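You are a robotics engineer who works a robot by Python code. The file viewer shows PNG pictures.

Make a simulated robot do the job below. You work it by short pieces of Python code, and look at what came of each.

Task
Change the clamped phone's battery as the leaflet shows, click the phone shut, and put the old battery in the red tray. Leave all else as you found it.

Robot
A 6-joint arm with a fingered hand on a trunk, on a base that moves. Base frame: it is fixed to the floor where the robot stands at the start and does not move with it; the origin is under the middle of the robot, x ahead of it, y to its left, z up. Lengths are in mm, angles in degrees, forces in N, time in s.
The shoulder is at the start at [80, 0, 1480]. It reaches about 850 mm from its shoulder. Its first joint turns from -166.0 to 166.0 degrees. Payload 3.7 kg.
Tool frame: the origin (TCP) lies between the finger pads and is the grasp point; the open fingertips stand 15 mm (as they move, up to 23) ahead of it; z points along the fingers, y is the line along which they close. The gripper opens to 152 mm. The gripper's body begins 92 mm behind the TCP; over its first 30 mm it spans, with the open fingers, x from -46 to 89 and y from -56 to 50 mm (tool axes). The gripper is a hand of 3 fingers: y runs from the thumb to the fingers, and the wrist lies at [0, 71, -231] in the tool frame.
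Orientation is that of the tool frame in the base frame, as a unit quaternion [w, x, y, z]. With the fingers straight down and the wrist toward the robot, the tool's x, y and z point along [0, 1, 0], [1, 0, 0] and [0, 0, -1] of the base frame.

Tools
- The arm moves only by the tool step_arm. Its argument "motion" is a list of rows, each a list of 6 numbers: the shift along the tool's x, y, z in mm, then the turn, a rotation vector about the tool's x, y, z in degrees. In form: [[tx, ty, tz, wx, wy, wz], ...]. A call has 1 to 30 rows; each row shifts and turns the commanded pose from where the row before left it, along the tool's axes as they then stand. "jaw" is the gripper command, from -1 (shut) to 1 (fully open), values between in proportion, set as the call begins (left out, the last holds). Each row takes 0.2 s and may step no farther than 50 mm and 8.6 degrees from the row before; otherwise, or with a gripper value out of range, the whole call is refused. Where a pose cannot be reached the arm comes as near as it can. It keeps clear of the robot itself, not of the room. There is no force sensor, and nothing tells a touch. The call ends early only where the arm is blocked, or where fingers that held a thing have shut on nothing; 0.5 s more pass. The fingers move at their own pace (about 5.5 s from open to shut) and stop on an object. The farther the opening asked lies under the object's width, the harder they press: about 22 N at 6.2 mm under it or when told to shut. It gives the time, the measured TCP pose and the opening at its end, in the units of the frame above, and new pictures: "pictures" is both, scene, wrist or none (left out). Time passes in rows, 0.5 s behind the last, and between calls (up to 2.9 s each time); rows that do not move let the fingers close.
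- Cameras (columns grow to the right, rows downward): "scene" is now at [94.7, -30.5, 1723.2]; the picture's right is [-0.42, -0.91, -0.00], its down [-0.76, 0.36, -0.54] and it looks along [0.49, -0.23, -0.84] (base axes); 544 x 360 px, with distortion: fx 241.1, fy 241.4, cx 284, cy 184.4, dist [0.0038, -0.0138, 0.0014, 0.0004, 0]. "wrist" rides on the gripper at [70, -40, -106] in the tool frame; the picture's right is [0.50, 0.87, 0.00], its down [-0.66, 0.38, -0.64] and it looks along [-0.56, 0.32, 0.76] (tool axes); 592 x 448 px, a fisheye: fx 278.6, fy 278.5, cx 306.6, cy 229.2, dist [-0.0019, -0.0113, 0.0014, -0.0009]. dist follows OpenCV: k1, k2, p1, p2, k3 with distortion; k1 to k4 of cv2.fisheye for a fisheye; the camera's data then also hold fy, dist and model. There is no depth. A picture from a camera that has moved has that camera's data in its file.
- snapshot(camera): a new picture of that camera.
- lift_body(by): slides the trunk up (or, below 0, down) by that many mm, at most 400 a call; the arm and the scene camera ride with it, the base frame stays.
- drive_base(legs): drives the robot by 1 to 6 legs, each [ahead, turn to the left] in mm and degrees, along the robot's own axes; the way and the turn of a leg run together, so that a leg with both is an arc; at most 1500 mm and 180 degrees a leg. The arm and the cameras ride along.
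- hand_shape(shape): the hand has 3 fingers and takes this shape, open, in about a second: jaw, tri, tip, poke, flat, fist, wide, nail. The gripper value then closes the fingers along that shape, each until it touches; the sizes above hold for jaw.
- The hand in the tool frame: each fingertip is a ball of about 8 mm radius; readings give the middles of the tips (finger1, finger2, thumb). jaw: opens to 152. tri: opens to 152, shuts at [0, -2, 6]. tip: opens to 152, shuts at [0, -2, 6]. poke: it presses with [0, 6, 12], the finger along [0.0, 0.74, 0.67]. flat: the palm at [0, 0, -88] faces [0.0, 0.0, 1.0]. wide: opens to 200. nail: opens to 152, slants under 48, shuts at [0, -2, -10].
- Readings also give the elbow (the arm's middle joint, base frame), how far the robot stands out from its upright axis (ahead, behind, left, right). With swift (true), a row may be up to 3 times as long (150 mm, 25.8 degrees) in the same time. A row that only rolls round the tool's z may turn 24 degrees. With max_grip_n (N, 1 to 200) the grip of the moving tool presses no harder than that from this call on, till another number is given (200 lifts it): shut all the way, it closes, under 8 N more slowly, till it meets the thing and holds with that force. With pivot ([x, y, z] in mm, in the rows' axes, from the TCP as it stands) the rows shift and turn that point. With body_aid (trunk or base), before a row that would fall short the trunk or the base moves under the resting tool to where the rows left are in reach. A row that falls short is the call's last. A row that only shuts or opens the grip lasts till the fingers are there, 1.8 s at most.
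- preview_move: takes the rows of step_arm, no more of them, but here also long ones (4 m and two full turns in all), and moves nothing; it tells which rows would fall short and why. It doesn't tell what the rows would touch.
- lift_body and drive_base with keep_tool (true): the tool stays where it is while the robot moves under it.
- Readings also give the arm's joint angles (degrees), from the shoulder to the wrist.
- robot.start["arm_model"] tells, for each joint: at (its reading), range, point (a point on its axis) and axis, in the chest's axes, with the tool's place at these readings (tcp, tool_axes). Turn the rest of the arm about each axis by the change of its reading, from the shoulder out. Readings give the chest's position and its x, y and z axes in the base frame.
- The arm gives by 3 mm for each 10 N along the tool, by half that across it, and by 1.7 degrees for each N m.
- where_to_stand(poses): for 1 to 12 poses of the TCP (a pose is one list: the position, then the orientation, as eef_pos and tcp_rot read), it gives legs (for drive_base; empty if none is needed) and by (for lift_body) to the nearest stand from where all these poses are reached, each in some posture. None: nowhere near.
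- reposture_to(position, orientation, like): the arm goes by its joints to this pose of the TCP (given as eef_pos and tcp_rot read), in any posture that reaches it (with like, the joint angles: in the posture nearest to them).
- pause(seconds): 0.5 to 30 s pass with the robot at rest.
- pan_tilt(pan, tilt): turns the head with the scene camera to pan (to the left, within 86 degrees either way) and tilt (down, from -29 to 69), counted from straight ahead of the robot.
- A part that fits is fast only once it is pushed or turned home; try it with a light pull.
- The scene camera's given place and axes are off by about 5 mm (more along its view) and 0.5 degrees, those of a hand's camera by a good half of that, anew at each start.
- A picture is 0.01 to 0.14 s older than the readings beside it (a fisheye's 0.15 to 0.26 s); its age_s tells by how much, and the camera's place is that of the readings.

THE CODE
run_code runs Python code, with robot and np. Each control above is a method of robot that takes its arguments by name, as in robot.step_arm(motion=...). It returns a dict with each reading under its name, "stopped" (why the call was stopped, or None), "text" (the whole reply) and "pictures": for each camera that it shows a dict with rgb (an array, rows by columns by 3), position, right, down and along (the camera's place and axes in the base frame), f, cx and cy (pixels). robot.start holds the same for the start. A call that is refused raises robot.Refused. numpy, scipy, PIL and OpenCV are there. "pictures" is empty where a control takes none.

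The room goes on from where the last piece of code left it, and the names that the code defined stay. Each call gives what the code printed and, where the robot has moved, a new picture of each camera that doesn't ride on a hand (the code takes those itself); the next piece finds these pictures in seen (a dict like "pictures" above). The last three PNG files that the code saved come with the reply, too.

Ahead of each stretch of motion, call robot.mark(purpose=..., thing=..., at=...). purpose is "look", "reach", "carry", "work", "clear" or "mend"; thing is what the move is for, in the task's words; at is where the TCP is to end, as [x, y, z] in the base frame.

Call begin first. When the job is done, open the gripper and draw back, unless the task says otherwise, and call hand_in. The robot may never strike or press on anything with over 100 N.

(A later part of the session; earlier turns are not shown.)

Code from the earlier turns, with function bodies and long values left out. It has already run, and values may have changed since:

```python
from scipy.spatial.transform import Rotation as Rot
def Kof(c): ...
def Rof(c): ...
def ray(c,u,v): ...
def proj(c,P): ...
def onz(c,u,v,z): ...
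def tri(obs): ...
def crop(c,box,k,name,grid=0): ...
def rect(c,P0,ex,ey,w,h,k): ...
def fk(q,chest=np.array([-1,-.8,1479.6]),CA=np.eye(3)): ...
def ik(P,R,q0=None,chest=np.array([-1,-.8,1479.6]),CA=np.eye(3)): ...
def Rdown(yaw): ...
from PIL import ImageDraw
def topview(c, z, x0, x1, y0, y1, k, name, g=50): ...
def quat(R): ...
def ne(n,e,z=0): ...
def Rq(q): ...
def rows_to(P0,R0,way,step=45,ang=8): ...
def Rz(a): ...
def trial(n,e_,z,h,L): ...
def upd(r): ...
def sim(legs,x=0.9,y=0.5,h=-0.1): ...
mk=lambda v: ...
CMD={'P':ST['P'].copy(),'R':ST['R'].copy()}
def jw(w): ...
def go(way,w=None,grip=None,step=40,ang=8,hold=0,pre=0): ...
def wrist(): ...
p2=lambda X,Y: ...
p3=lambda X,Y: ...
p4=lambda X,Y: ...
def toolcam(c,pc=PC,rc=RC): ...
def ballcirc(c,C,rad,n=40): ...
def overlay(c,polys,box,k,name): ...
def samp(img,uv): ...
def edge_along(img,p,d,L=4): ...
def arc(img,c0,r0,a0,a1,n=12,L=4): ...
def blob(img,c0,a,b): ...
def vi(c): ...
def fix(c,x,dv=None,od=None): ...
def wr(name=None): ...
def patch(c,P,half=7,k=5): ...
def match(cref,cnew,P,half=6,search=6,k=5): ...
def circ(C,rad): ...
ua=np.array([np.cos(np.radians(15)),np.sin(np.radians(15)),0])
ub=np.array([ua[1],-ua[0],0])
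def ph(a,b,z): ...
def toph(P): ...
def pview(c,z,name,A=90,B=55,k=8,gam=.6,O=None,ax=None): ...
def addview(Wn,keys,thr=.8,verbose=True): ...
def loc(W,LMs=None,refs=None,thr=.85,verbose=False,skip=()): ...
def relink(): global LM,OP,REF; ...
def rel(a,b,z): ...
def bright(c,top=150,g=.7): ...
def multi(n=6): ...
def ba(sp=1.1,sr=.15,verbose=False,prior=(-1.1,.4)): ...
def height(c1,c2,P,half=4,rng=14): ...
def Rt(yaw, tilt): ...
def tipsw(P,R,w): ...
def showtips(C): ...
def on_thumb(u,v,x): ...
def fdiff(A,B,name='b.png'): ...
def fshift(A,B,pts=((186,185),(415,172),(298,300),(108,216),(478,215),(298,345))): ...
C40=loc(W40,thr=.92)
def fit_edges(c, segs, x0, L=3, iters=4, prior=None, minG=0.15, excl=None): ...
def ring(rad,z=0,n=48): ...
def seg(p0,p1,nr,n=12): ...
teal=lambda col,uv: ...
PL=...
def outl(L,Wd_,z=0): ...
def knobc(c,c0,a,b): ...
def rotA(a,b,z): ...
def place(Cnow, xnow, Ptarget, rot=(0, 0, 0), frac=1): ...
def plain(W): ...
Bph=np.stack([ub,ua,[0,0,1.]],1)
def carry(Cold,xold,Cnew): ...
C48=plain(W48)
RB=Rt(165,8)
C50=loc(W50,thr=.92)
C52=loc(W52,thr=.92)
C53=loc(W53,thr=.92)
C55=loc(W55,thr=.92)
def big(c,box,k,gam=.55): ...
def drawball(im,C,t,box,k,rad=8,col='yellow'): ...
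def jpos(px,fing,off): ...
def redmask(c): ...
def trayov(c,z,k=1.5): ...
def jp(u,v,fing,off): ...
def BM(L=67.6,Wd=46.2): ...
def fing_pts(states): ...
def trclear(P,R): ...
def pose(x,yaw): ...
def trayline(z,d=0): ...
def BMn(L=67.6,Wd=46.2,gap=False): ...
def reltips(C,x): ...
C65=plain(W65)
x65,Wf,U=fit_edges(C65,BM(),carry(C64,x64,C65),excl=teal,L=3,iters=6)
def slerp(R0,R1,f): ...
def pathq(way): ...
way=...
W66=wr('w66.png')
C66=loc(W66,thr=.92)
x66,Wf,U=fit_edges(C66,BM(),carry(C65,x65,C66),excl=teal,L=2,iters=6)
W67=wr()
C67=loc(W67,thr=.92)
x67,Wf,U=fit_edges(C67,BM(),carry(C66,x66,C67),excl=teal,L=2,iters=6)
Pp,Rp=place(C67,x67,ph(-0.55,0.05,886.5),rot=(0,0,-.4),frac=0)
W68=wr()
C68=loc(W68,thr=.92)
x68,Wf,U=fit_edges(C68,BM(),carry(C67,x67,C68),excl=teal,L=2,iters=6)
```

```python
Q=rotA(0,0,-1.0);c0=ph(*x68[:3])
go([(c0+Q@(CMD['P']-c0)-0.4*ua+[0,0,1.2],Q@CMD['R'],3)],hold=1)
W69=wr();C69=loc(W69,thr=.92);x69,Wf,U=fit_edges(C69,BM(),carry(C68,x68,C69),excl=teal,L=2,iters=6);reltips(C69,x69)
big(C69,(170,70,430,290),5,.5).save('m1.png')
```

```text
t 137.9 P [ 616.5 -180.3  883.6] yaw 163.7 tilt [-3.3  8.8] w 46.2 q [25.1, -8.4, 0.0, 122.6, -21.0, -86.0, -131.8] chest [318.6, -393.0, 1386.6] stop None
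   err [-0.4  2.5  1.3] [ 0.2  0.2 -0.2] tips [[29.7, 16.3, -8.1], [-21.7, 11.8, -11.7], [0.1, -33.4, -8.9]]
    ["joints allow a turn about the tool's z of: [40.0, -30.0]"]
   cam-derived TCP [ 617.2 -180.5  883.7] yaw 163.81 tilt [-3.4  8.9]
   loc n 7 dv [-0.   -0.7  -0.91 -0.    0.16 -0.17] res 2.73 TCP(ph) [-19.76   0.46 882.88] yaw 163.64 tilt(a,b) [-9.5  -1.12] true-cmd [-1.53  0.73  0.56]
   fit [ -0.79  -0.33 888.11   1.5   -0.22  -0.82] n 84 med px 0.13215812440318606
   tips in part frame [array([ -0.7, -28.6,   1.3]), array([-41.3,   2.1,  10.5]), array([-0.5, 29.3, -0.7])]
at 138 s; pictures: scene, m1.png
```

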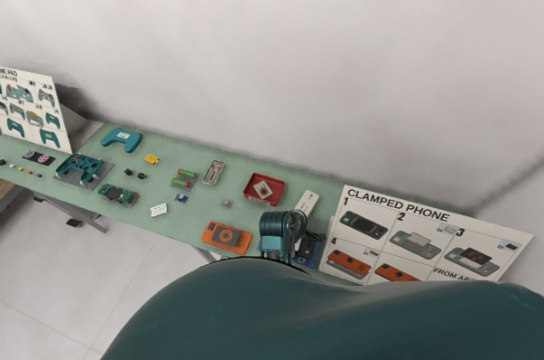

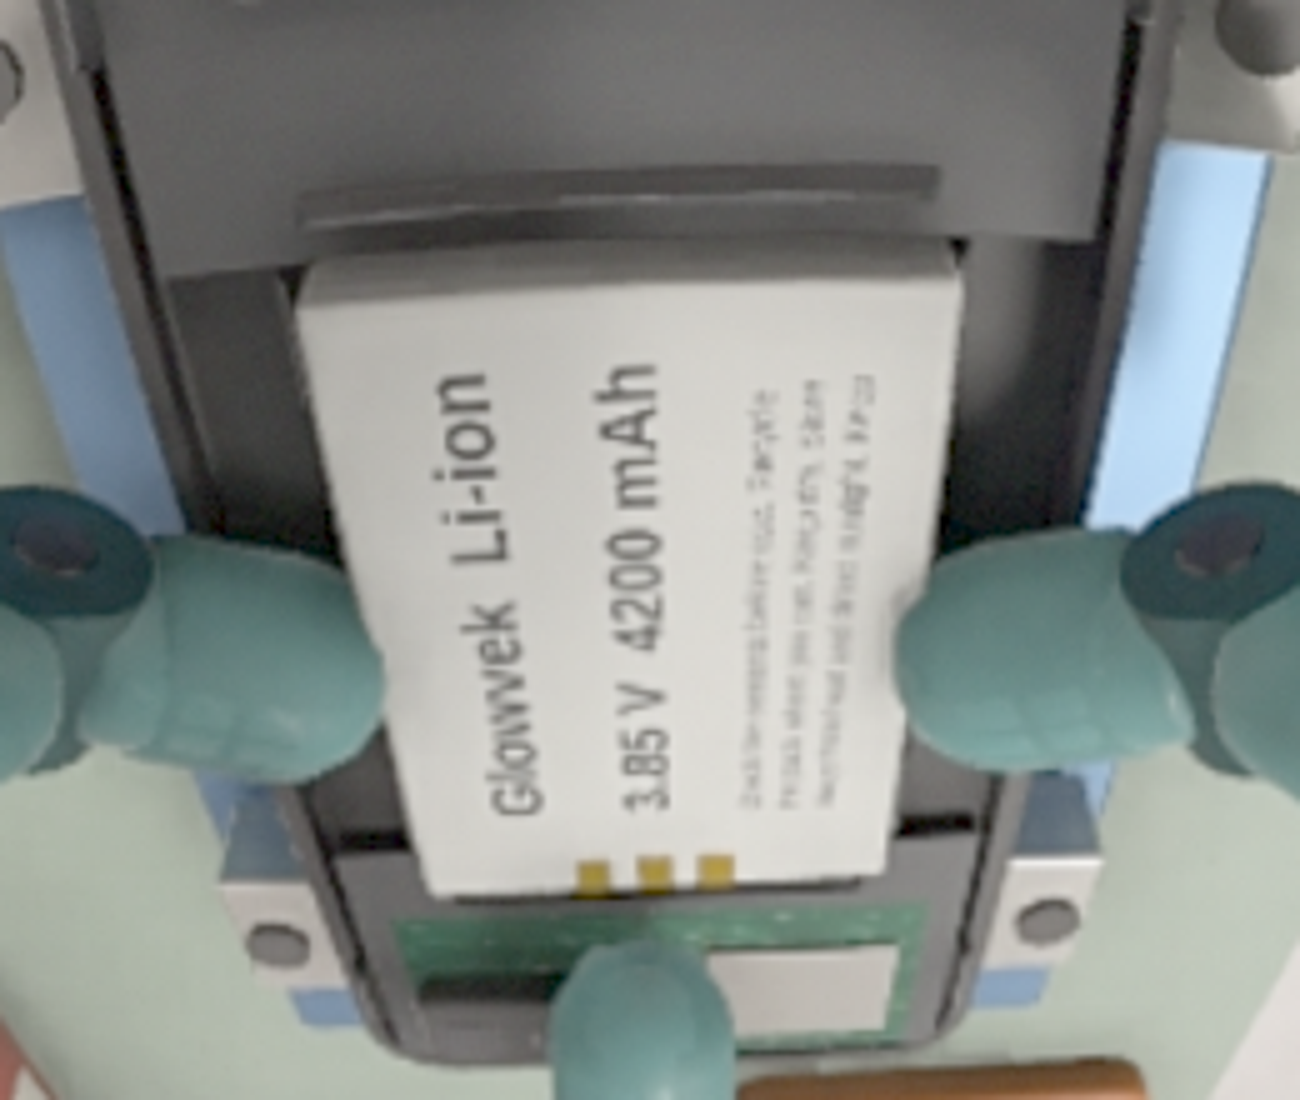

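```python
Pg=rel(0,0,14)
robot.mark(purpose='clear',thing='the new battery',at=[float(v) for v in Pg])
Rn=rotA(0,0,.6)@CMD['R']
go([(rel(0,0,.3),Rn,3),(rel(0,0,4),Rn,2),(Pg,Rn,5)],w=58,hold=1)
W70=wr();C70=loc(W70,thr=.92);x70,Wf,U=fit_edges(C70,BM(),[-.6,0,886.2,0,0,0],excl=teal,L=2,iters=6);reltips(C70,x70)
big(C70,(170,60,430,280),5,.5).save('m1.png')
for c in (C50,C52,C53,C55): fit_edges(c,BM(),[-.6,0,886.2,0,0,0],excl=teal,L=1.6,iters=6)
```

```text
t 139.6 P [ 616.5 -180.7  898. ] yaw 164.2 tilt [-3.5  9. ] w 56.1 q [25.4, -7.6, 0.0, 124.9, -20.6, -88.6, -133.5] chest [318.6, -392.9, 1386.6] stop None
   err [-0.4  2.1  1.7] [ 0.4  0.3 -0.4] tips [[38.0, 22.0, 0.6], [-24.9, 14.9, -11.2], [-0.1, -38.4, -3.3]]
    ["joints allow a turn about the tool's z of: [40.0, -30.0]"]
   cam-derived TCP [ 618.4 -182.   896.4] yaw 164.23 tilt [-3.5  8.7]
   loc n 8 dv [-0.42  0.28 -0.03 -0.04  0.1  -0.06] res 0.7 TCP(ph) [-19.01   0.92 896.39] yaw 164.16 tilt(a,b) [-9.33 -1.23] true-cmd [-0.79  1.19  0.07]
   fit [ -0.34  -0.57 886.53  -0.33  -0.31  -0.25] n 84 med px 0.12483255338870496
   tips in part frame [array([  2.3, -37.1,   6.4]), array([-45.3,   1.6,  25.9]), array([ 1.3, 34.4,  9.4])]
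   fit [ -0.63   0.42 886.16  -0.29  -0.15  -0.22] n 84 med px 0.10852126378171352
   fit [ -0.5    0.42 886.31  -0.12  -0.25  -0.25] n 84 med px 0.06697742864672206
   fit [ -0.65  -0.08 886.11  -0.29  -0.35  -0.11] n 84 med px 0.11739854084001153
   fit [ -0.55  -0.28 886.86  -0.24   0.51  -0.03] n 50 med px 0.10987733776989123
at 140 s; pictures: scene, m1.png
```

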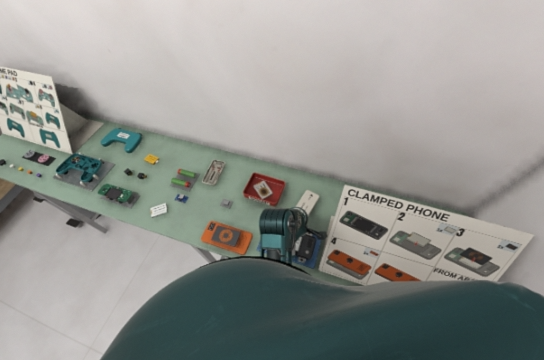

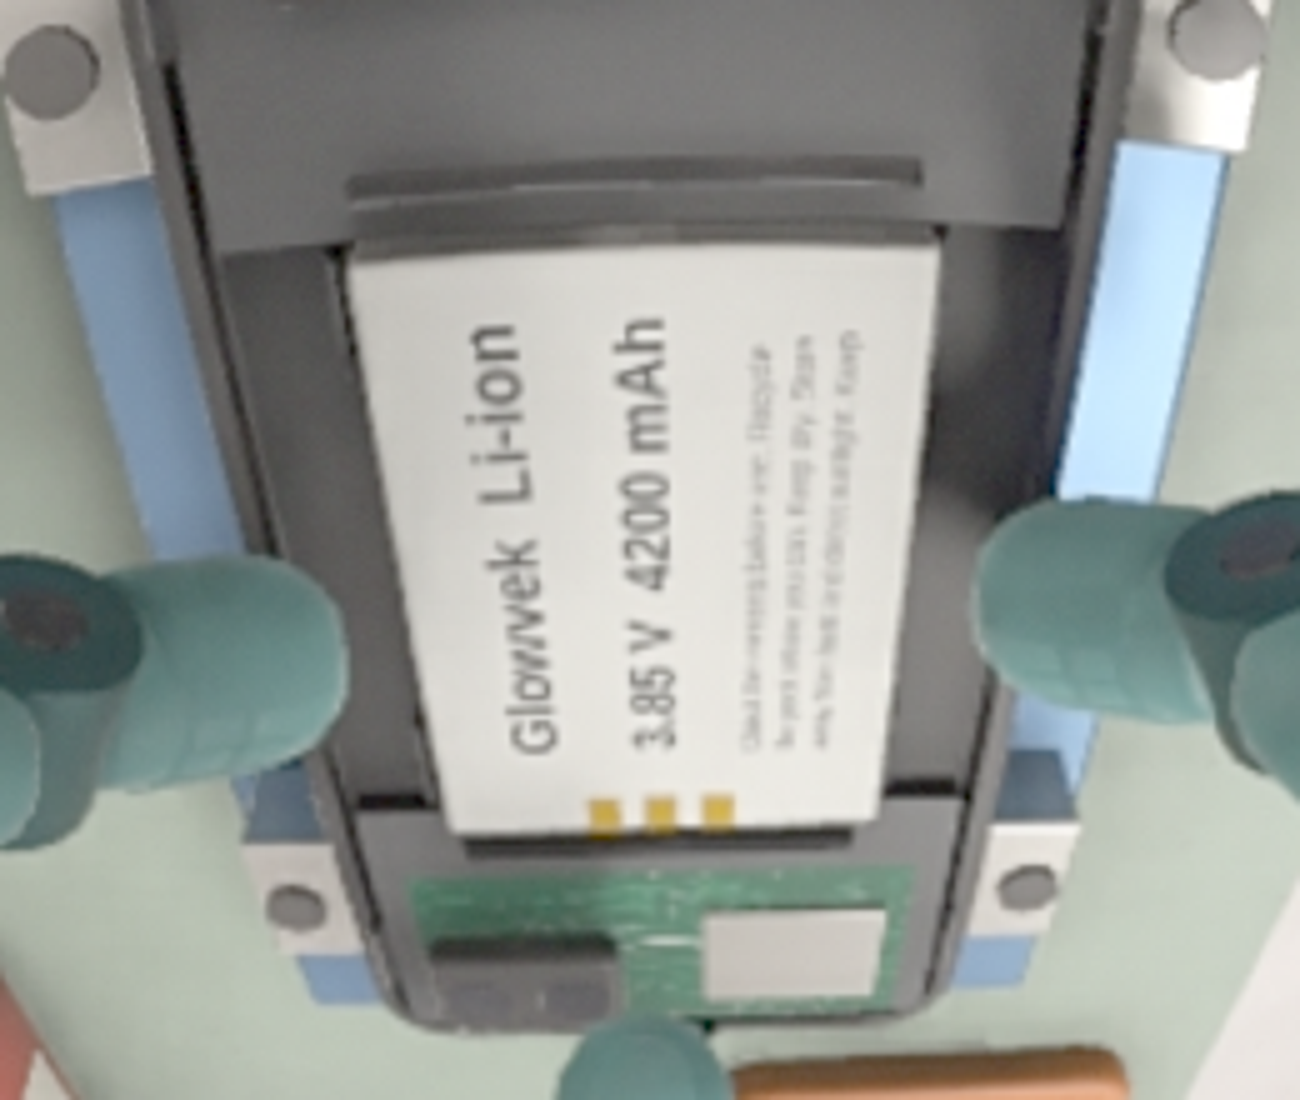

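```python
Pg=ph(-11,-0.5,883.5)
robot.mark(purpose='work',thing='the new battery',at=[float(v) for v in Pg])
go([(ph(-11,-0.5,899),RB,2),(Pg,RB,4)],w=27,grip=200,hold=1)
W71=wr();C71=loc(W71,thr=.92);x71,Wf,U=fit_edges(C71,BM(),x70,excl=teal,L=2,iters=6);reltips(C71,x71)
big(C71,(170,60,430,280),5,.5).save('m1.png')
xp,Wf,U=fit_edges(C48,PL,[-201,-44.5,886.6,0,0,2.5],excl=teal,L=2,iters=6)
print(toph(C48['P']))
```

```text
t 141.5 P [ 618.4 -190.2  886.6] yaw 165.1 tilt [-2.3  8. ] w 27.5 q [26.1, -9.2, 0.0, 123.6, -21.0, -84.6, -134.3] chest [318.2, -393.3, 1386.8] stop None
   err [-0.2 -0.3  3.1] [ 0.3  0.2 -0.1] tips [[17.5, 11.4, -9.5], [-18.3, 11.4, -10.0], [-0.4, -21.1, -10.1]]
    ["joints allow a turn about the tool's z of: [50.0, -30.0]"]
   cam-derived TCP [ 619.2 -189.2  886.3] yaw 165.29 tilt [-2.5  8. ]
   loc n 6 dv [-0.21 -0.18 -0.39 -0.14  0.14 -0.25] res 0.53 TCP(ph) [-11.22   0.12 885.75] yaw 165.03 tilt(a,b) [-8.34 -0.49] true-cmd [-0.22  0.62  2.25]
   fit [ -0.48  -0.6  886.33  -0.18  -0.28  -0.31] n 72 med px 0.11690386163725967
   tips in part frame [array([  0.1, -17.9,   7.6]), array([-30.5,  -0. ,  12.6]), array([ 0.8, 19.2,  7.8])]
   fit [-201.    -44.46  886.63    0.02   -0.49    3.38] n 120 med px 0.11060202425837606
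[-219.2  -44.   892.1]
at 142 s; pictures: scene, m1.png
```

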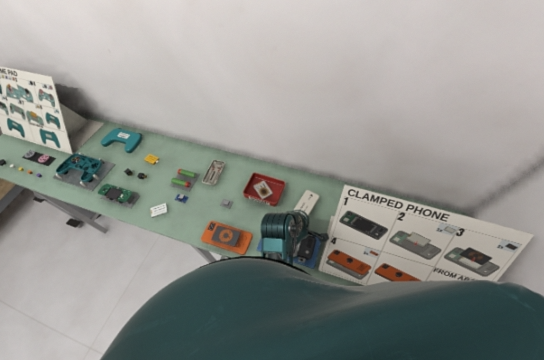

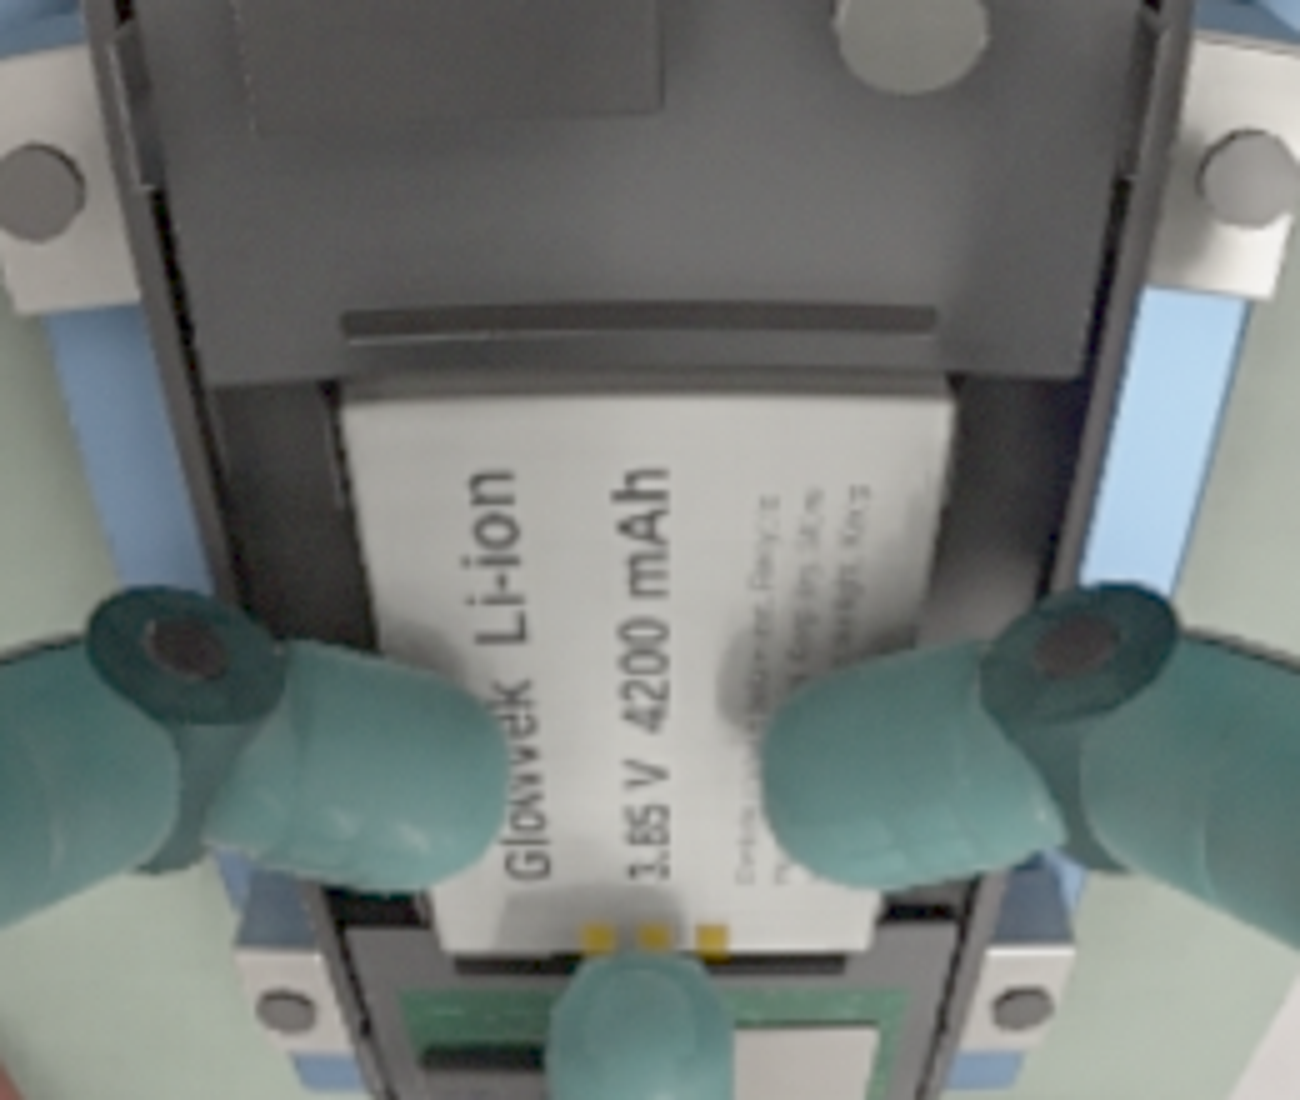

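```python
RP=Rt(168.3,8);dp=Rz(3.3)@ub
Pg=ph(-201,-44.5,888.5)-18.3*dp-.7*ua
robot.mark(purpose='reach',thing='the coil plate',at=[float(v) for v in Pg])
go([(ph(-14,-1,902),RB,19),(ph(-45,-8,918),RB,36),(Pg+18*dp+[0,0,28],RP,40),(Pg+[0,0,13],RP,12)],w=66,hold=2)
W72=wr('w72.png');C72=plain(W72);x72,Wf,U=fit_edges(C72,PL,xp,excl=teal,L=3,iters=6);reltips(C72,x72)
```

```text
t 143.8 P [520.    1.4 901.4] yaw 168.1 tilt [-2.9  7.5] w 66.6 q [-14.4, 7.0, 0.0, 109.4, -35.7, -103.0, -105.8] chest [319.6, -391.5, 1385.9] stop None
   err [-0.5  1.9 -0.1] [-0.1  0.5 -0.4] tips [[35.9, 21.2, 1.8], [-35.9, 20.4, 1.7], [-0.3, -42.1, 2.1]]
    ["joints allow a turn about the tool's z of: [20.0, -60.0]"]
   cam-derived TCP [519.3   2.  902.2] yaw 168.32 tilt [-3.   7.5]
   fit [-204.66  -46.22  885.42    0.06    1.05    2.03] n 120 med px 0.14811502743185506
   tips in part frame [array([  3.1, -35.9,  12.6]), array([-58.9,  -0.3,  19.9]), array([ 2. , 37. , 11.5])]
at 144 s; pictures: scene, w72.png
```

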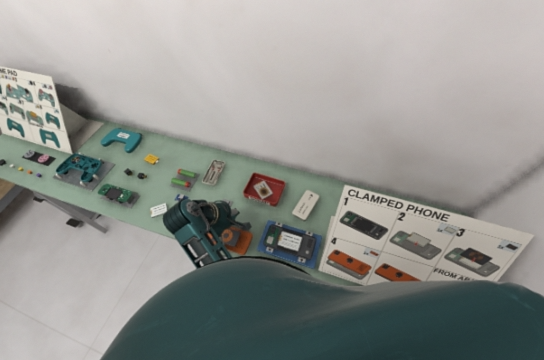

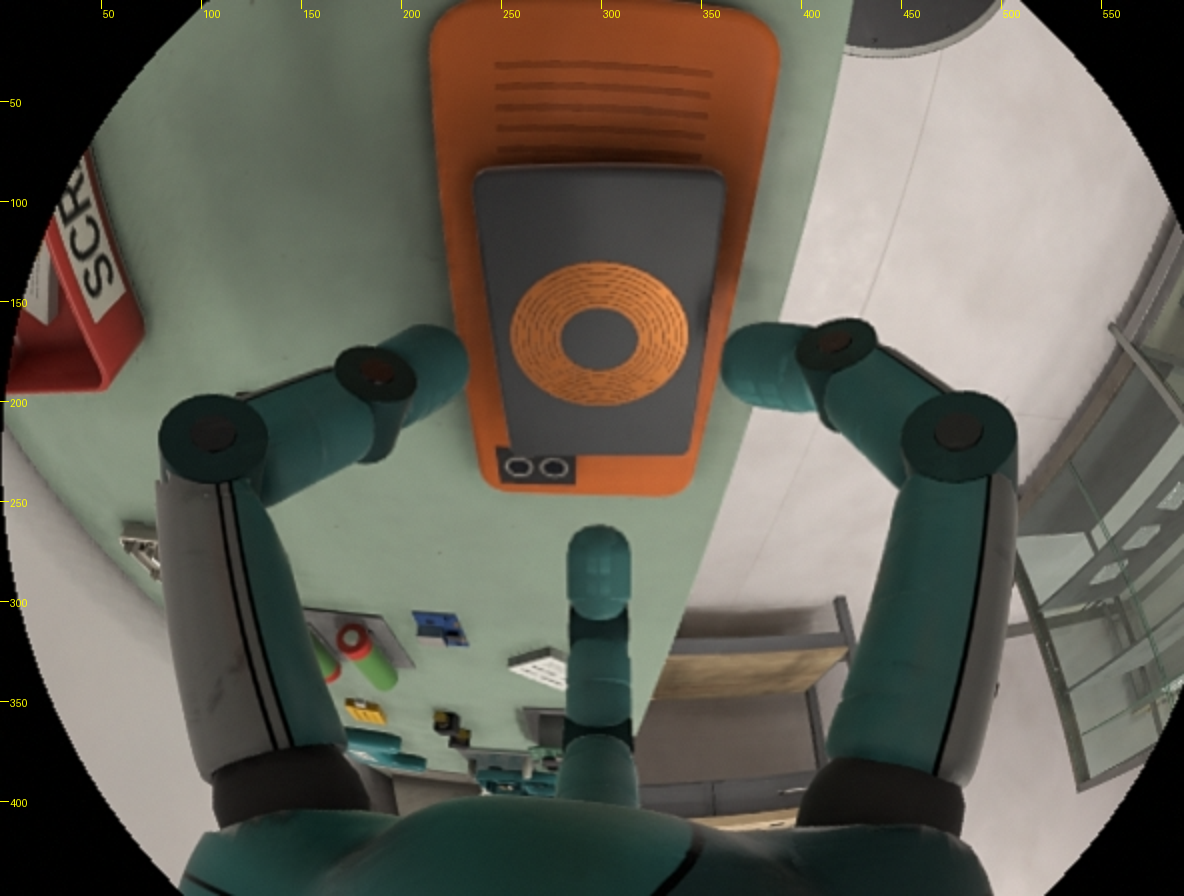

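```python
RP=Rt(167.4,8)
go([(rel(-1,-.3,-15.5),RP,6)],hold=1)
W73=wr();C73=plain(W73);x73,Wf,U=fit_edges(C73,PL,x72,excl=teal,L=3,iters=6);reltips(C73,x73)
overlay(C73,[proj(C73,Wf(x73,outl(83,50.4))),proj(C73,Wf(x73,outl(83,50.4,-3)))],(170,60,430,290),5,'m1.png')
```

```text
t 144.9 P [519.8   2.5 888.1] yaw 167.6 tilt [-2.6  7.7] w 66.6 q [-14.7, 6.3, 0.0, 106.9, -35.8, -100.6, -103.1] chest [319.8, -391.8, 1385.9] stop None
   err [-0.1  2.1  2.1] [ 0.1  0.3 -0.1] tips [[35.9, 21.2, 1.8], [-35.9, 20.4, 1.7], [-0.3, -42.1, 2.1]]
    ["joints allow a turn about the tool's z of: [20.0, -60.0]"]
   cam-derived TCP [520.2   2.1 886.9] yaw 167.62 tilt [-2.7  7.6]
   fit [-201.77  -46.15  887.11   -0.07   -1.44    2.57] n 120 med px 0.20079968975039217
   tips in part frame [array([ -0.3, -35.2,  -4.7]), array([-61.1,   1.6,   5.5]), array([ 0.2, 37.7, -5.3])]
at 145 s; pictures: scene, m1.png
```

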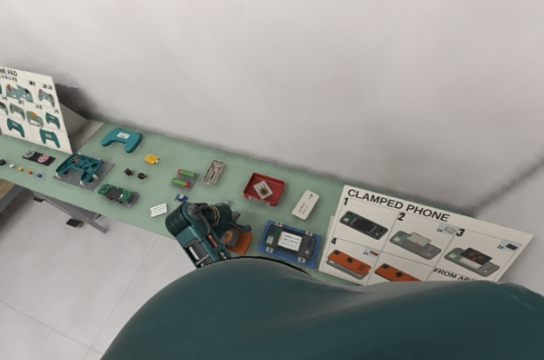

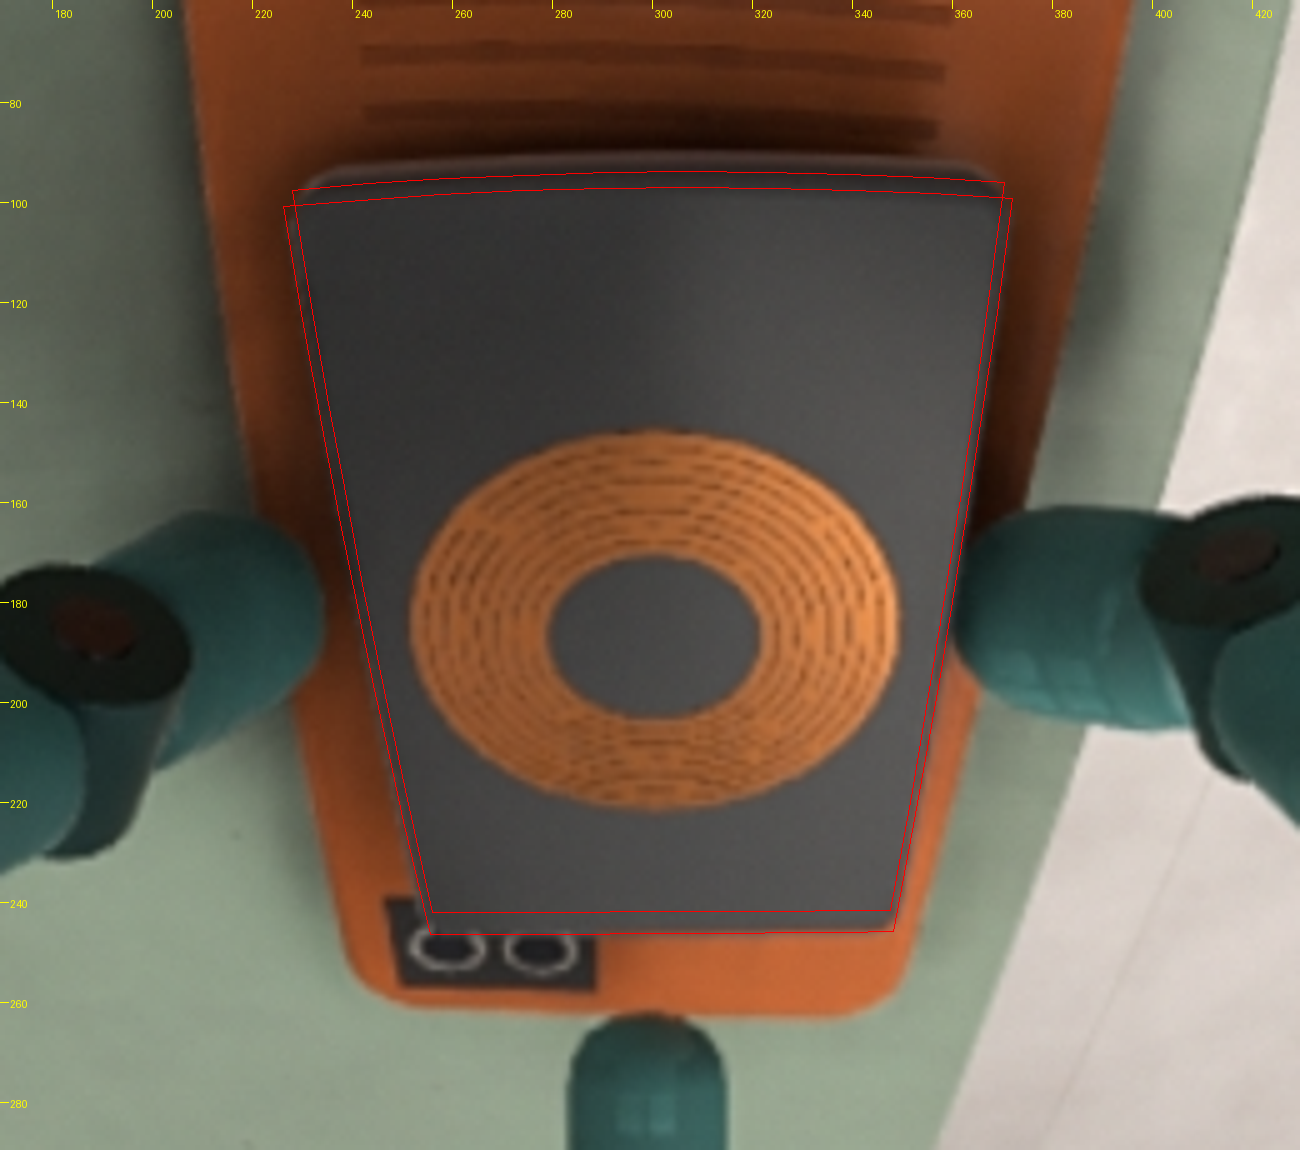

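```python
go([(rel(.5,-1.1,.5),RP,6)],w=49,grip=10,hold=4)
W74=wr();C74=plain(W74);x74,Wf,U=fit_edges(C74,PL,x73,excl=teal,L=3,iters=6);reltips(C74,x74)
overlay(C74,[proj(C74,Wf(x74,outl(83,50.4)))],(170,60,430,290),5,'m1.png')
for i in (12,13,14,15,19,20,27,29,30,33,36,39,40,41):
    print(i,end='')
    try: fit_edges(globals()['C%d'%i],PL,[0,0,889.8,0,0,0],excl=teal,L=2,iters=5,prior=[20,20,20,.1,.1,20])
    except Exception as e: print(e)
```

```text
t 146.4 P [519.1   1.3 887. ] yaw 167.6 tilt [-2.6  7.7] w 49.4 q [-14.8, 6.1, 0.0, 107.1, -35.8, -100.7, -103.0] chest [319.8, -391.8, 1385.9] stop None
   err [0.1 1.7 0.5] [ 0.1  0.3 -0.1] tips [[30.0, 18.8, -4.6], [-23.8, 13.9, -8.0], [0.4, -37.6, -1.7]]
    ["joints allow a turn about the tool's z of: [20.0, -60.0]"]
   cam-derived TCP [519.2   1.4 886.9] yaw 167.64 tilt [-2.5  7.7]
   fit [-202.32  -44.68  890.77   -1.38    2.2     1.81] n 120 med px 0.14848435301673926
   tips in part frame [array([ -1.8, -32.7,  -2.4]), array([-45.7,  -2.2,   6.1]), array([-0.2, 31. , -4.2])]
12   fit [ -0.37  -0.4  885.45   0.01  -0.56   1.83] n 120 med px 0.10097962109653533
13   fit [  0.06   0.13 889.21  -0.03  -0.3    1.85] n 120 med px 0.10517361598364729
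14   fit [  0.07   0.06 889.3   -0.    -0.4    1.94] n 120 med px 0.11044235590535276
15   fit [  0.2    0.03 889.55   0.05  -0.53   1.92] n 120 med px 0.12393870481259088
19   fit [  0.58   0.13 891.38  -0.04  -1.76   0.08] n 120 med px 0.2109353333237866
20   fit [  0.51   0.49 891.38   0.02  -1.61   0.4 ] n 120 med px 0.2009405590775108
27   fit [ -0.11  -0.04 889.08  -0.01  -0.09   2.44] n 113 med px 0.0894947083213347
29   fit [  0.46  -0.04 890.1   -0.01  -1.35   1.11] n 120 med px 0.18005895836951474
30   fit [  0.48  -0.04 890.06  -0.03  -1.63   1.17] n 120 med px 0.16864435461783822
33   fit [  0.36  -0.03 889.89  -0.01  -1.42   1.34] n 120 med px 0.15711882692381596
36   fit [  0.82   0.02 890.61  -0.    -1.97   1.1 ] n 114 med px 0.20124845828002585
39   fit [  0.51  -0.02 890.19   0.    -1.7    1.36] n 118 med px 0.1851221767153639
40   fit [  0.56  -0.07 889.98  -0.    -1.45   1.17] n 120 med px 0.19028144887473722
41   fit [  0.67   0.01 890.    -0.01  -1.54   1.11] n 120 med px 0.19630269020304042
at 146 s; pictures: scene, m1.png
```

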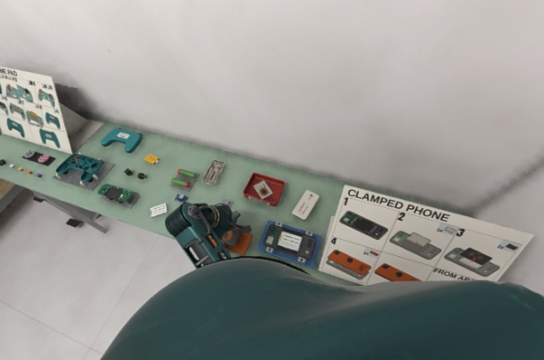

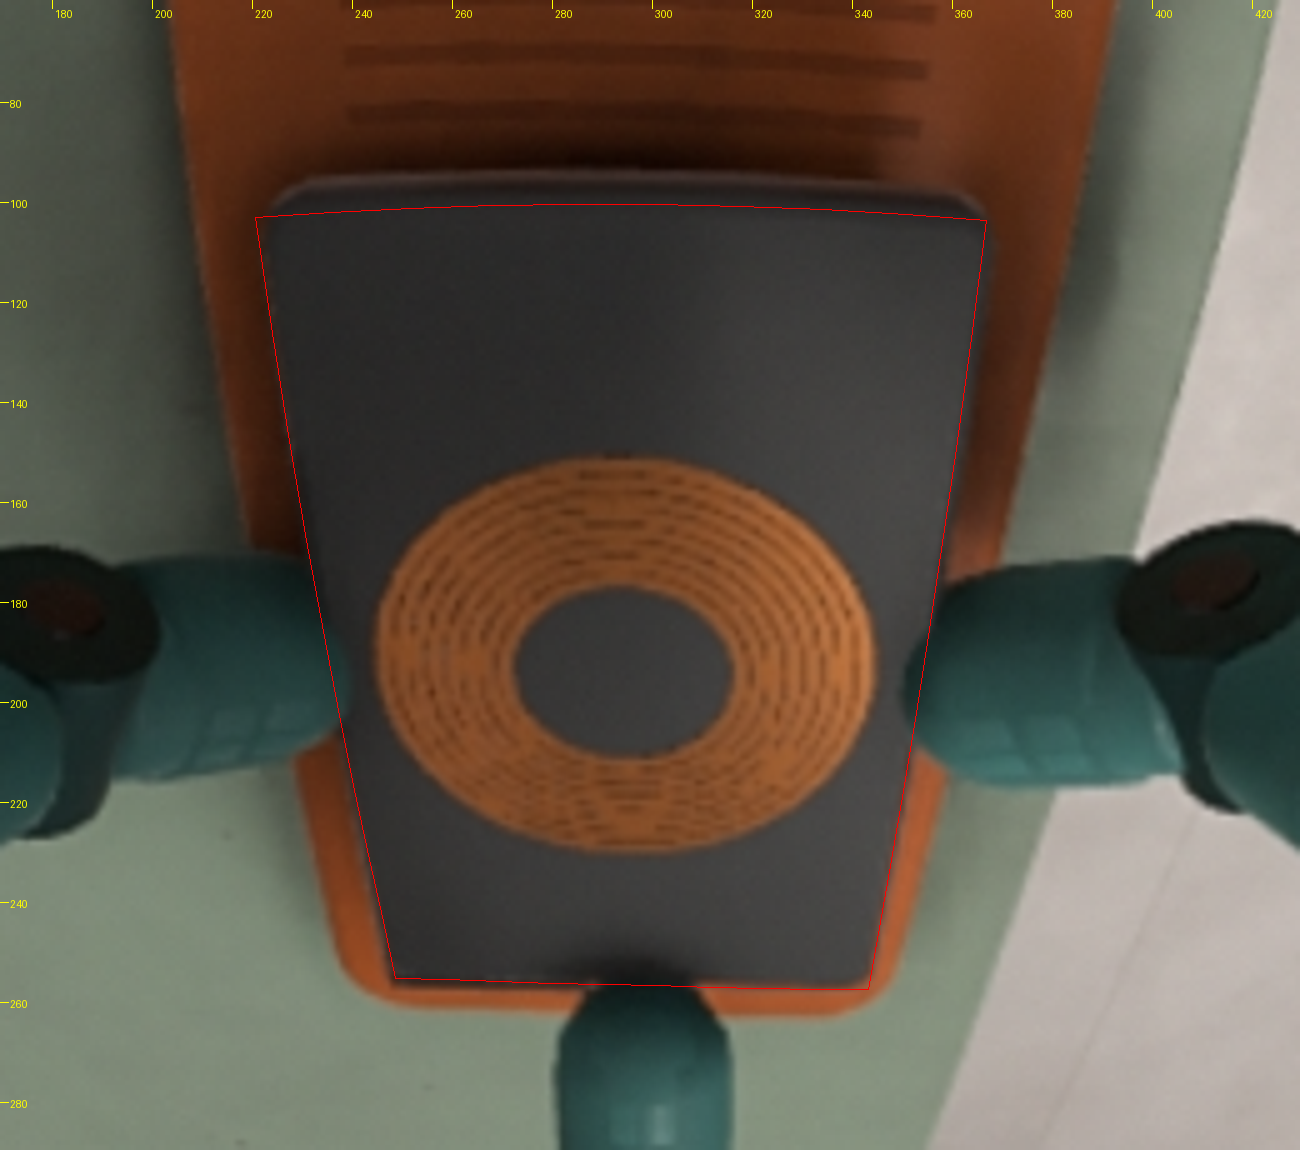

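```python
oc=[1,0,-1]
def PM(L=83,Wd=50.4,t=6.4,cw=oc,sg=1,z=0):
    return PL[:2]+[(*seg([a0,s*Wd/2,z],[a1,s*Wd/2,z],[0,s,0]),cw,sg) for s in (1,-1) for a0,a1 in ((14,36),(-37,-18))]+[(*seg([-L/2,s*9,z],[-L/2,s*21,z],[-1,0,0]),cw,sg) for s in (1,-1)]+[(*seg([L/2,-19,-t],[L/2,19,-t],[1,0,0],24),[0,0,1],-1)]
for c,x in ((C48,xp),(C72,x72),(C73,x73),(C74,x74)):
    xx,Wf,U=fit_edges(c,PM(),x,excl=teal,L=1.6,iters=6)
    # edge offsets and directions in the plate's plane
    Rb=Bph@Rot.from_rotvec(np.radians(xx[3:6])).as_matrix();O=ph(*xx[:3]);pts=[]
    for u,v in U:
        o,d=ray(c,u,v);t=((O-o)@Rb[:,2])/(d@Rb[:,2]);pts.append((o+t*d-O)@Rb)
    pts=np.array(pts)
    for nm,m,i,j in (('+a',pts[:,0]>40,0,1),('-a',pts[:,0]<-39.5,0,1),('+b',pts[:,1]>23.5,1,0),('-b',pts[:,1]<-23.5,1,0)):
        if m.sum()>4: k_=np.polyfit(pts[m,j],pts[m,i],1);print('      ',nm,m.sum(),'%.2f %.2f'%(k_[1],np.degrees(k_[0])))
x74=xx
overlay(C74,[proj(C74,Wf(x74,outl(83,50.4))),proj(C74,Wf(x74,outl(83,50.4,-6.4)))],(170,60,430,290),5,'m1.png')
im=big(C40,(170,60,430,290),5,.5);D=ImageDraw.Draw(im)
for z in (0,-6.4):
    for u,v in proj(C40,Wf(np.array([0,0,889.5,0,0,0]),outl(83,50.4,z))): x,y=(u+.5-170)*5,(v+.5-60)*5;D.ellipse([x-2,y-2,x+2,y+2],fill='red')
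im.save('m2.png')
```

```text
fit [-199.98  -44.36  887.93    0.25   -1.29    2.39] n 180 med px 0.16631082319080984
       +a 24 43.89 0.05
       -a 12 -41.38 0.20
       +b 24 25.35 -0.35
       -b 24 -25.30 0.24
   fit [-202.69  -46.21  888.2     0.41   -1.4     2.44] n 181 med px 0.20189644354762057
       +a 24 43.74 -0.19
       -a 13 -41.34 0.33
       +b 24 25.33 -0.35
       -b 24 -25.34 0.30
   fit [-201.38  -46.19  887.51    0.36   -1.32    2.33] n 179 med px 0.2069097205479324
       +a 24 43.96 0.00
       -a 12 -41.80 -1.90
       +b 23 25.30 -0.29
       -b 24 -25.36 0.29
   fit [-201.43  -44.81  891.79   -0.53    1.98    1.04] n 192 med px 0.24915744353483496
       +a 24 43.63 0.17
       -a 24 -41.84 -1.98
       +b 24 25.25 -0.10
       -b 24 -25.37 0.23
at 146 s; pictures: m1.png, m2.png
```

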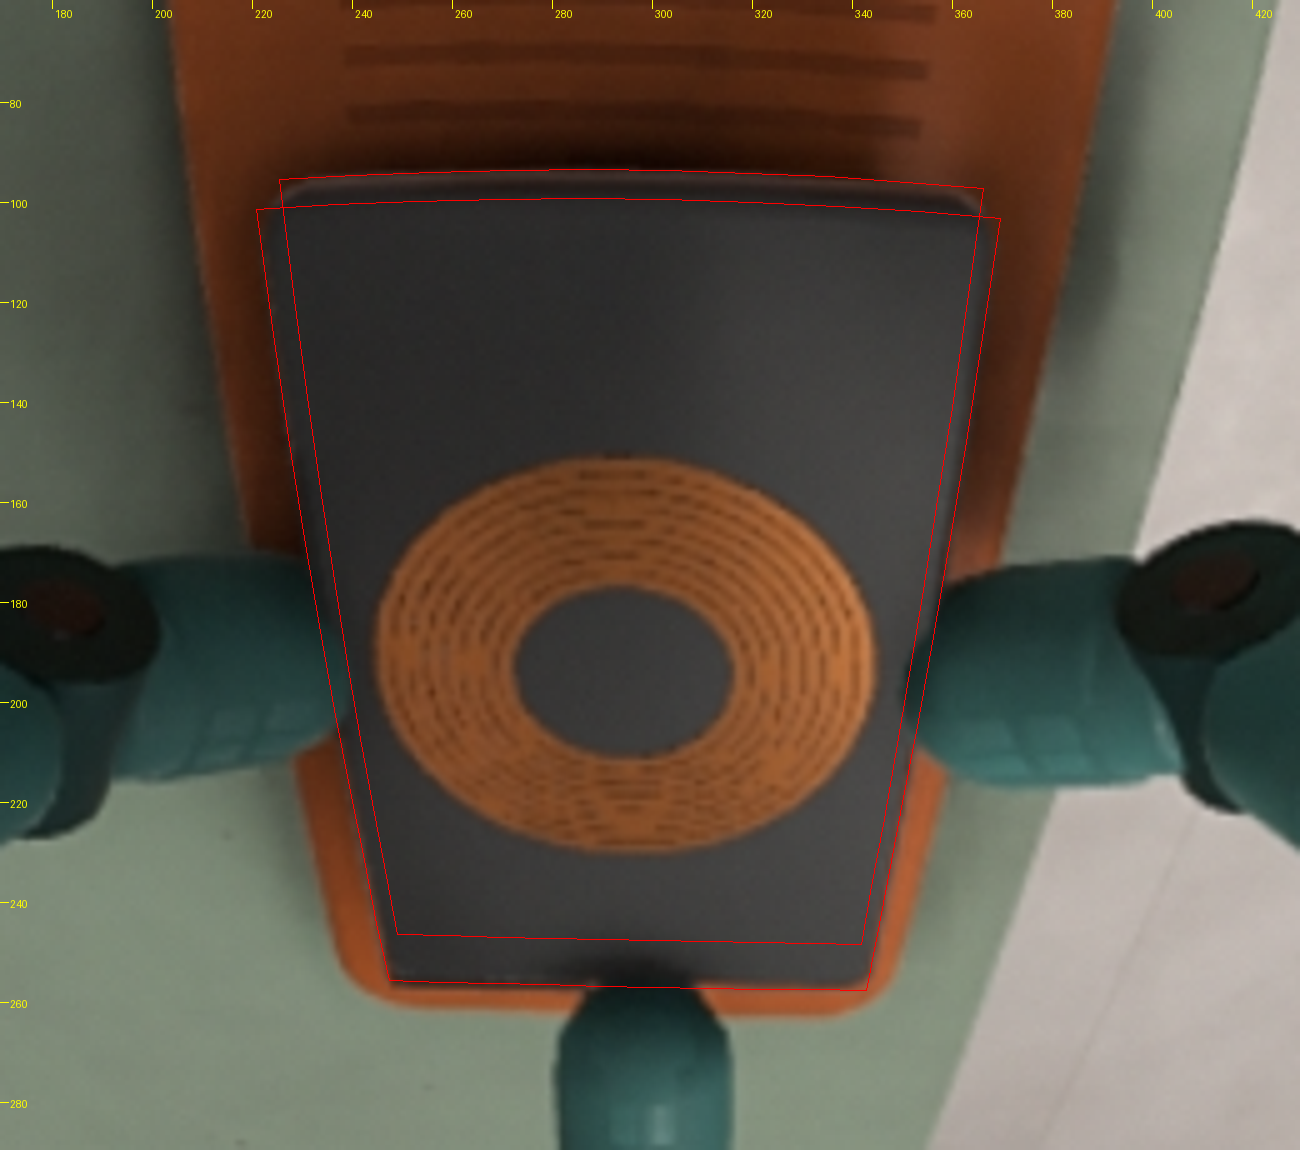

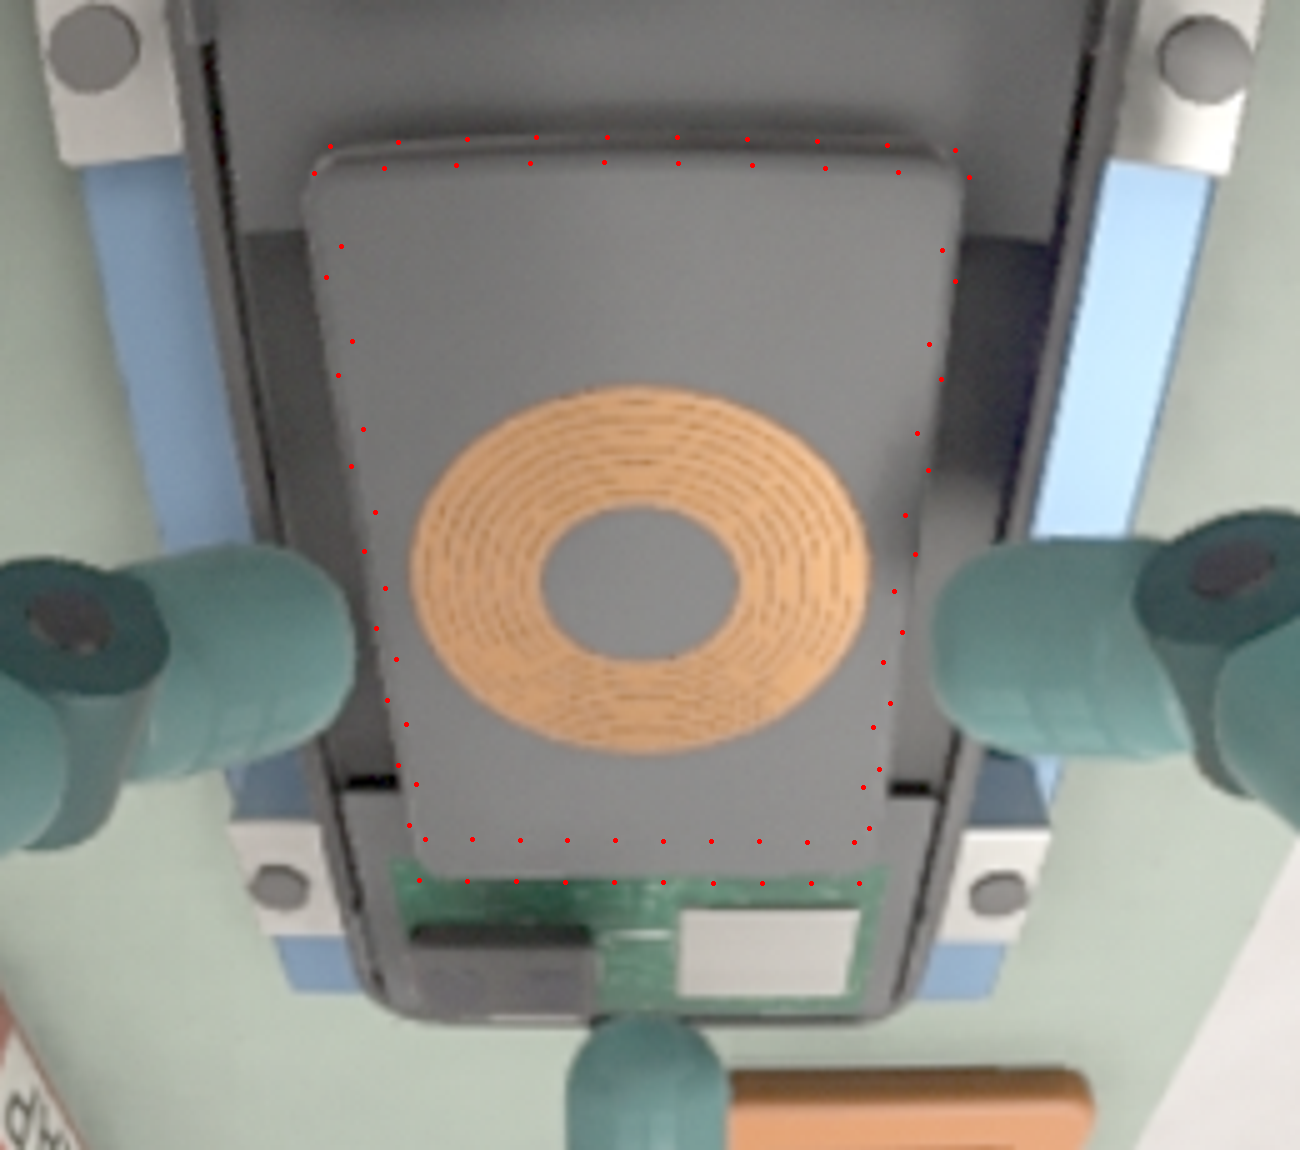

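```python
x74m=np.array([-201.9,-44.75,891.2,-0.9,2.1+1.4,1.3])
Pp,Rp=place(C74,x74m,ph(0.5,0.5,904),rot=(0,0,.6))
print(toph(Pp),np.degrees([Rp[:,2]@ub,Rp[:,2]@ua]),np.degrees(np.arctan2(Rp[1,1],Rp[0,1])))
robot.mark(purpose='carry',thing='the coil plate',at=[float(v) for v in Pp-[0,0,12]])
way=[(rel(4,1,14),slerp(RP,Rp,.1),7),(ph(-185,-35,916),slerp(RP,Rp,.3),19),(ph(-45,-5,916),Rp,29),(Pp+[0,0,7],Rp,14),(Pp,Rp,7)]
go(way,hold=2)
W75=wr('w75.png');C75=loc(W75,thr=.92);print(carry(C74,x74,C75));x75,Wf,U=fit_edges(C75,PL,carry(C74,x74,C75),excl=teal,L=2,iters=6);reltips(C75,x75)
```

```text
[-17.1  -2.1 898.1] [-4.5  0.7] 166.812662031373
t 150.1 P [ 614.6 -183.9  898.2] yaw 166.3 tilt [-1.   4.8] w 53.2 q [21.3, -8.6, 0.0, 125.4, -25.7, -87.9, -134.1] chest [319.8, -391.9, 1385.9] stop None
   err [-0.9  0.5  0.1] [ 0.3  0.5 -0.5] tips [[31.5, 18.0, -4.7], [-26.9, 15.6, -7.6], [1.0, -37.3, -3.7]]
    ["joints allow a turn about the tool's z of: [40.0, -30.0]"]
   cam-derived TCP [ 615.7 -185.   898.3] yaw 166.56 tilt [-1.1  4.7]
   loc n 5 dv [-0.54  0.12 -2.01 -0.07  0.1  -0.09] res 0.53 TCP(ph) [-16.58  -2.54 896.25] yaw 166.47 tilt(a,b) [-4.76  0.  ] true-cmd [ 0.51 -0.45 -1.83]
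[  3.2  -0.8 902.3  -0.2  -1.4   0. ]
   fit [  3.08  -1.66 902.85   2.5   -0.52   1.17] n 120 med px 0.21136227173208874
   tips in part frame [array([ -1. , -31.9,  -2.1]), array([-50. ,  -0.5,   4.1]), array([-0.1, 31.2, -5.8])]
at 150 s; pictures: scene, w75.png
```

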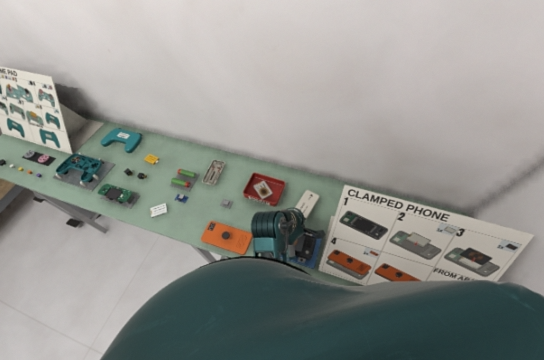

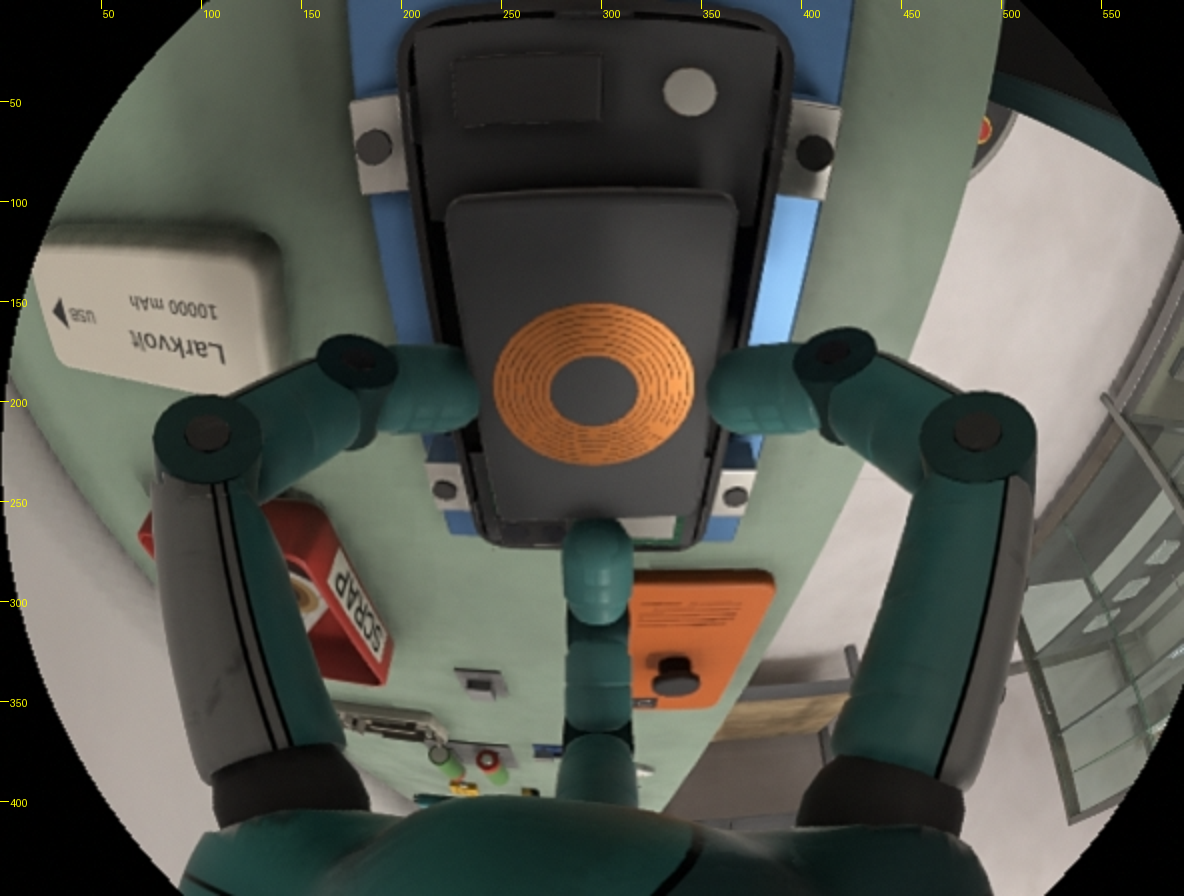

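```python
Pp,Rp=place(C75,x75,ph(0.6,0.0,894),rot=(0,0,-.6),frac=0)
go([(Pp+[0,0,5],Rp,5),(Pp,Rp,3)],hold=1)
W76=wr();C76=loc(W76,thr=.92);x76,Wf,U=fit_edges(C76,PL,carry(C75,x75,C76),excl=teal,L=2,iters=6);reltips(C76,x76);showtips(C76)
def plshow(C,x,name='m1.png'):
    im=big(C,(170,60,430,290),5,.5);D=ImageDraw.Draw(im)
    for xx,col in ((x,'red'),(np.array([0.5,0,890,0,-1.4,.5]),'yellow')):
        for u,v in proj(C,Wf(xx,outl(83,50.4))): a,b=(u+.5-170)*5,(v+.5-60)*5;D.ellipse([a-2,b-2,a+2,b+2],fill=col)
    im.save(name)
plshow(C76,x76)
```

```text
t 151.4 P [ 614.1 -180.4  890.3] yaw 165.9 tilt [-1.   4.7] w 52.8 q [20.6, -8.5, 0.0, 123.6, -26.3, -86.9, -132.5] chest [319.8, -391.8, 1385.9] stop None
   err [-2.5  1.1  1.1] [ 0.2  0.6 -0.3] tips [[30.0, 18.0, -5.1], [-27.0, 15.8, -7.8], [1.0, -37.3, -3.7]]
    ["joints allow a turn about the tool's z of: [40.0, -30.0]"]
   cam-derived TCP [ 615.3 -182.1  889.8] yaw 166.05 tilt [-1.1  4.6]
   loc n 6 dv [ 0.36  0.84 -0.87 -0.11  0.09 -0.11] res 0.84 TCP(ph) [-19.92  -1.17 888.76] yaw 165.93 tilt(a,b) [-4.68  0.01] true-cmd [-0.33 -0.95 -0.47]
   fit [ -0.32  -0.94 894.19   4.53  -2.69   0.85] n 120 med px 0.21610386410486315
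   tips in part frame [array([ -2.3, -30.6,   0.7]), array([-49.8,   0.3,   7.3]), array([-0.1, 31.5, -5.8])]
   tips(ph) [array([ -2.1, -31.5, 892.4]), array([-50.5,  -1.8, 899.1]), array([ -0.6,  30.9, 890.9])]
at 151 s; pictures: scene, m1.png
```

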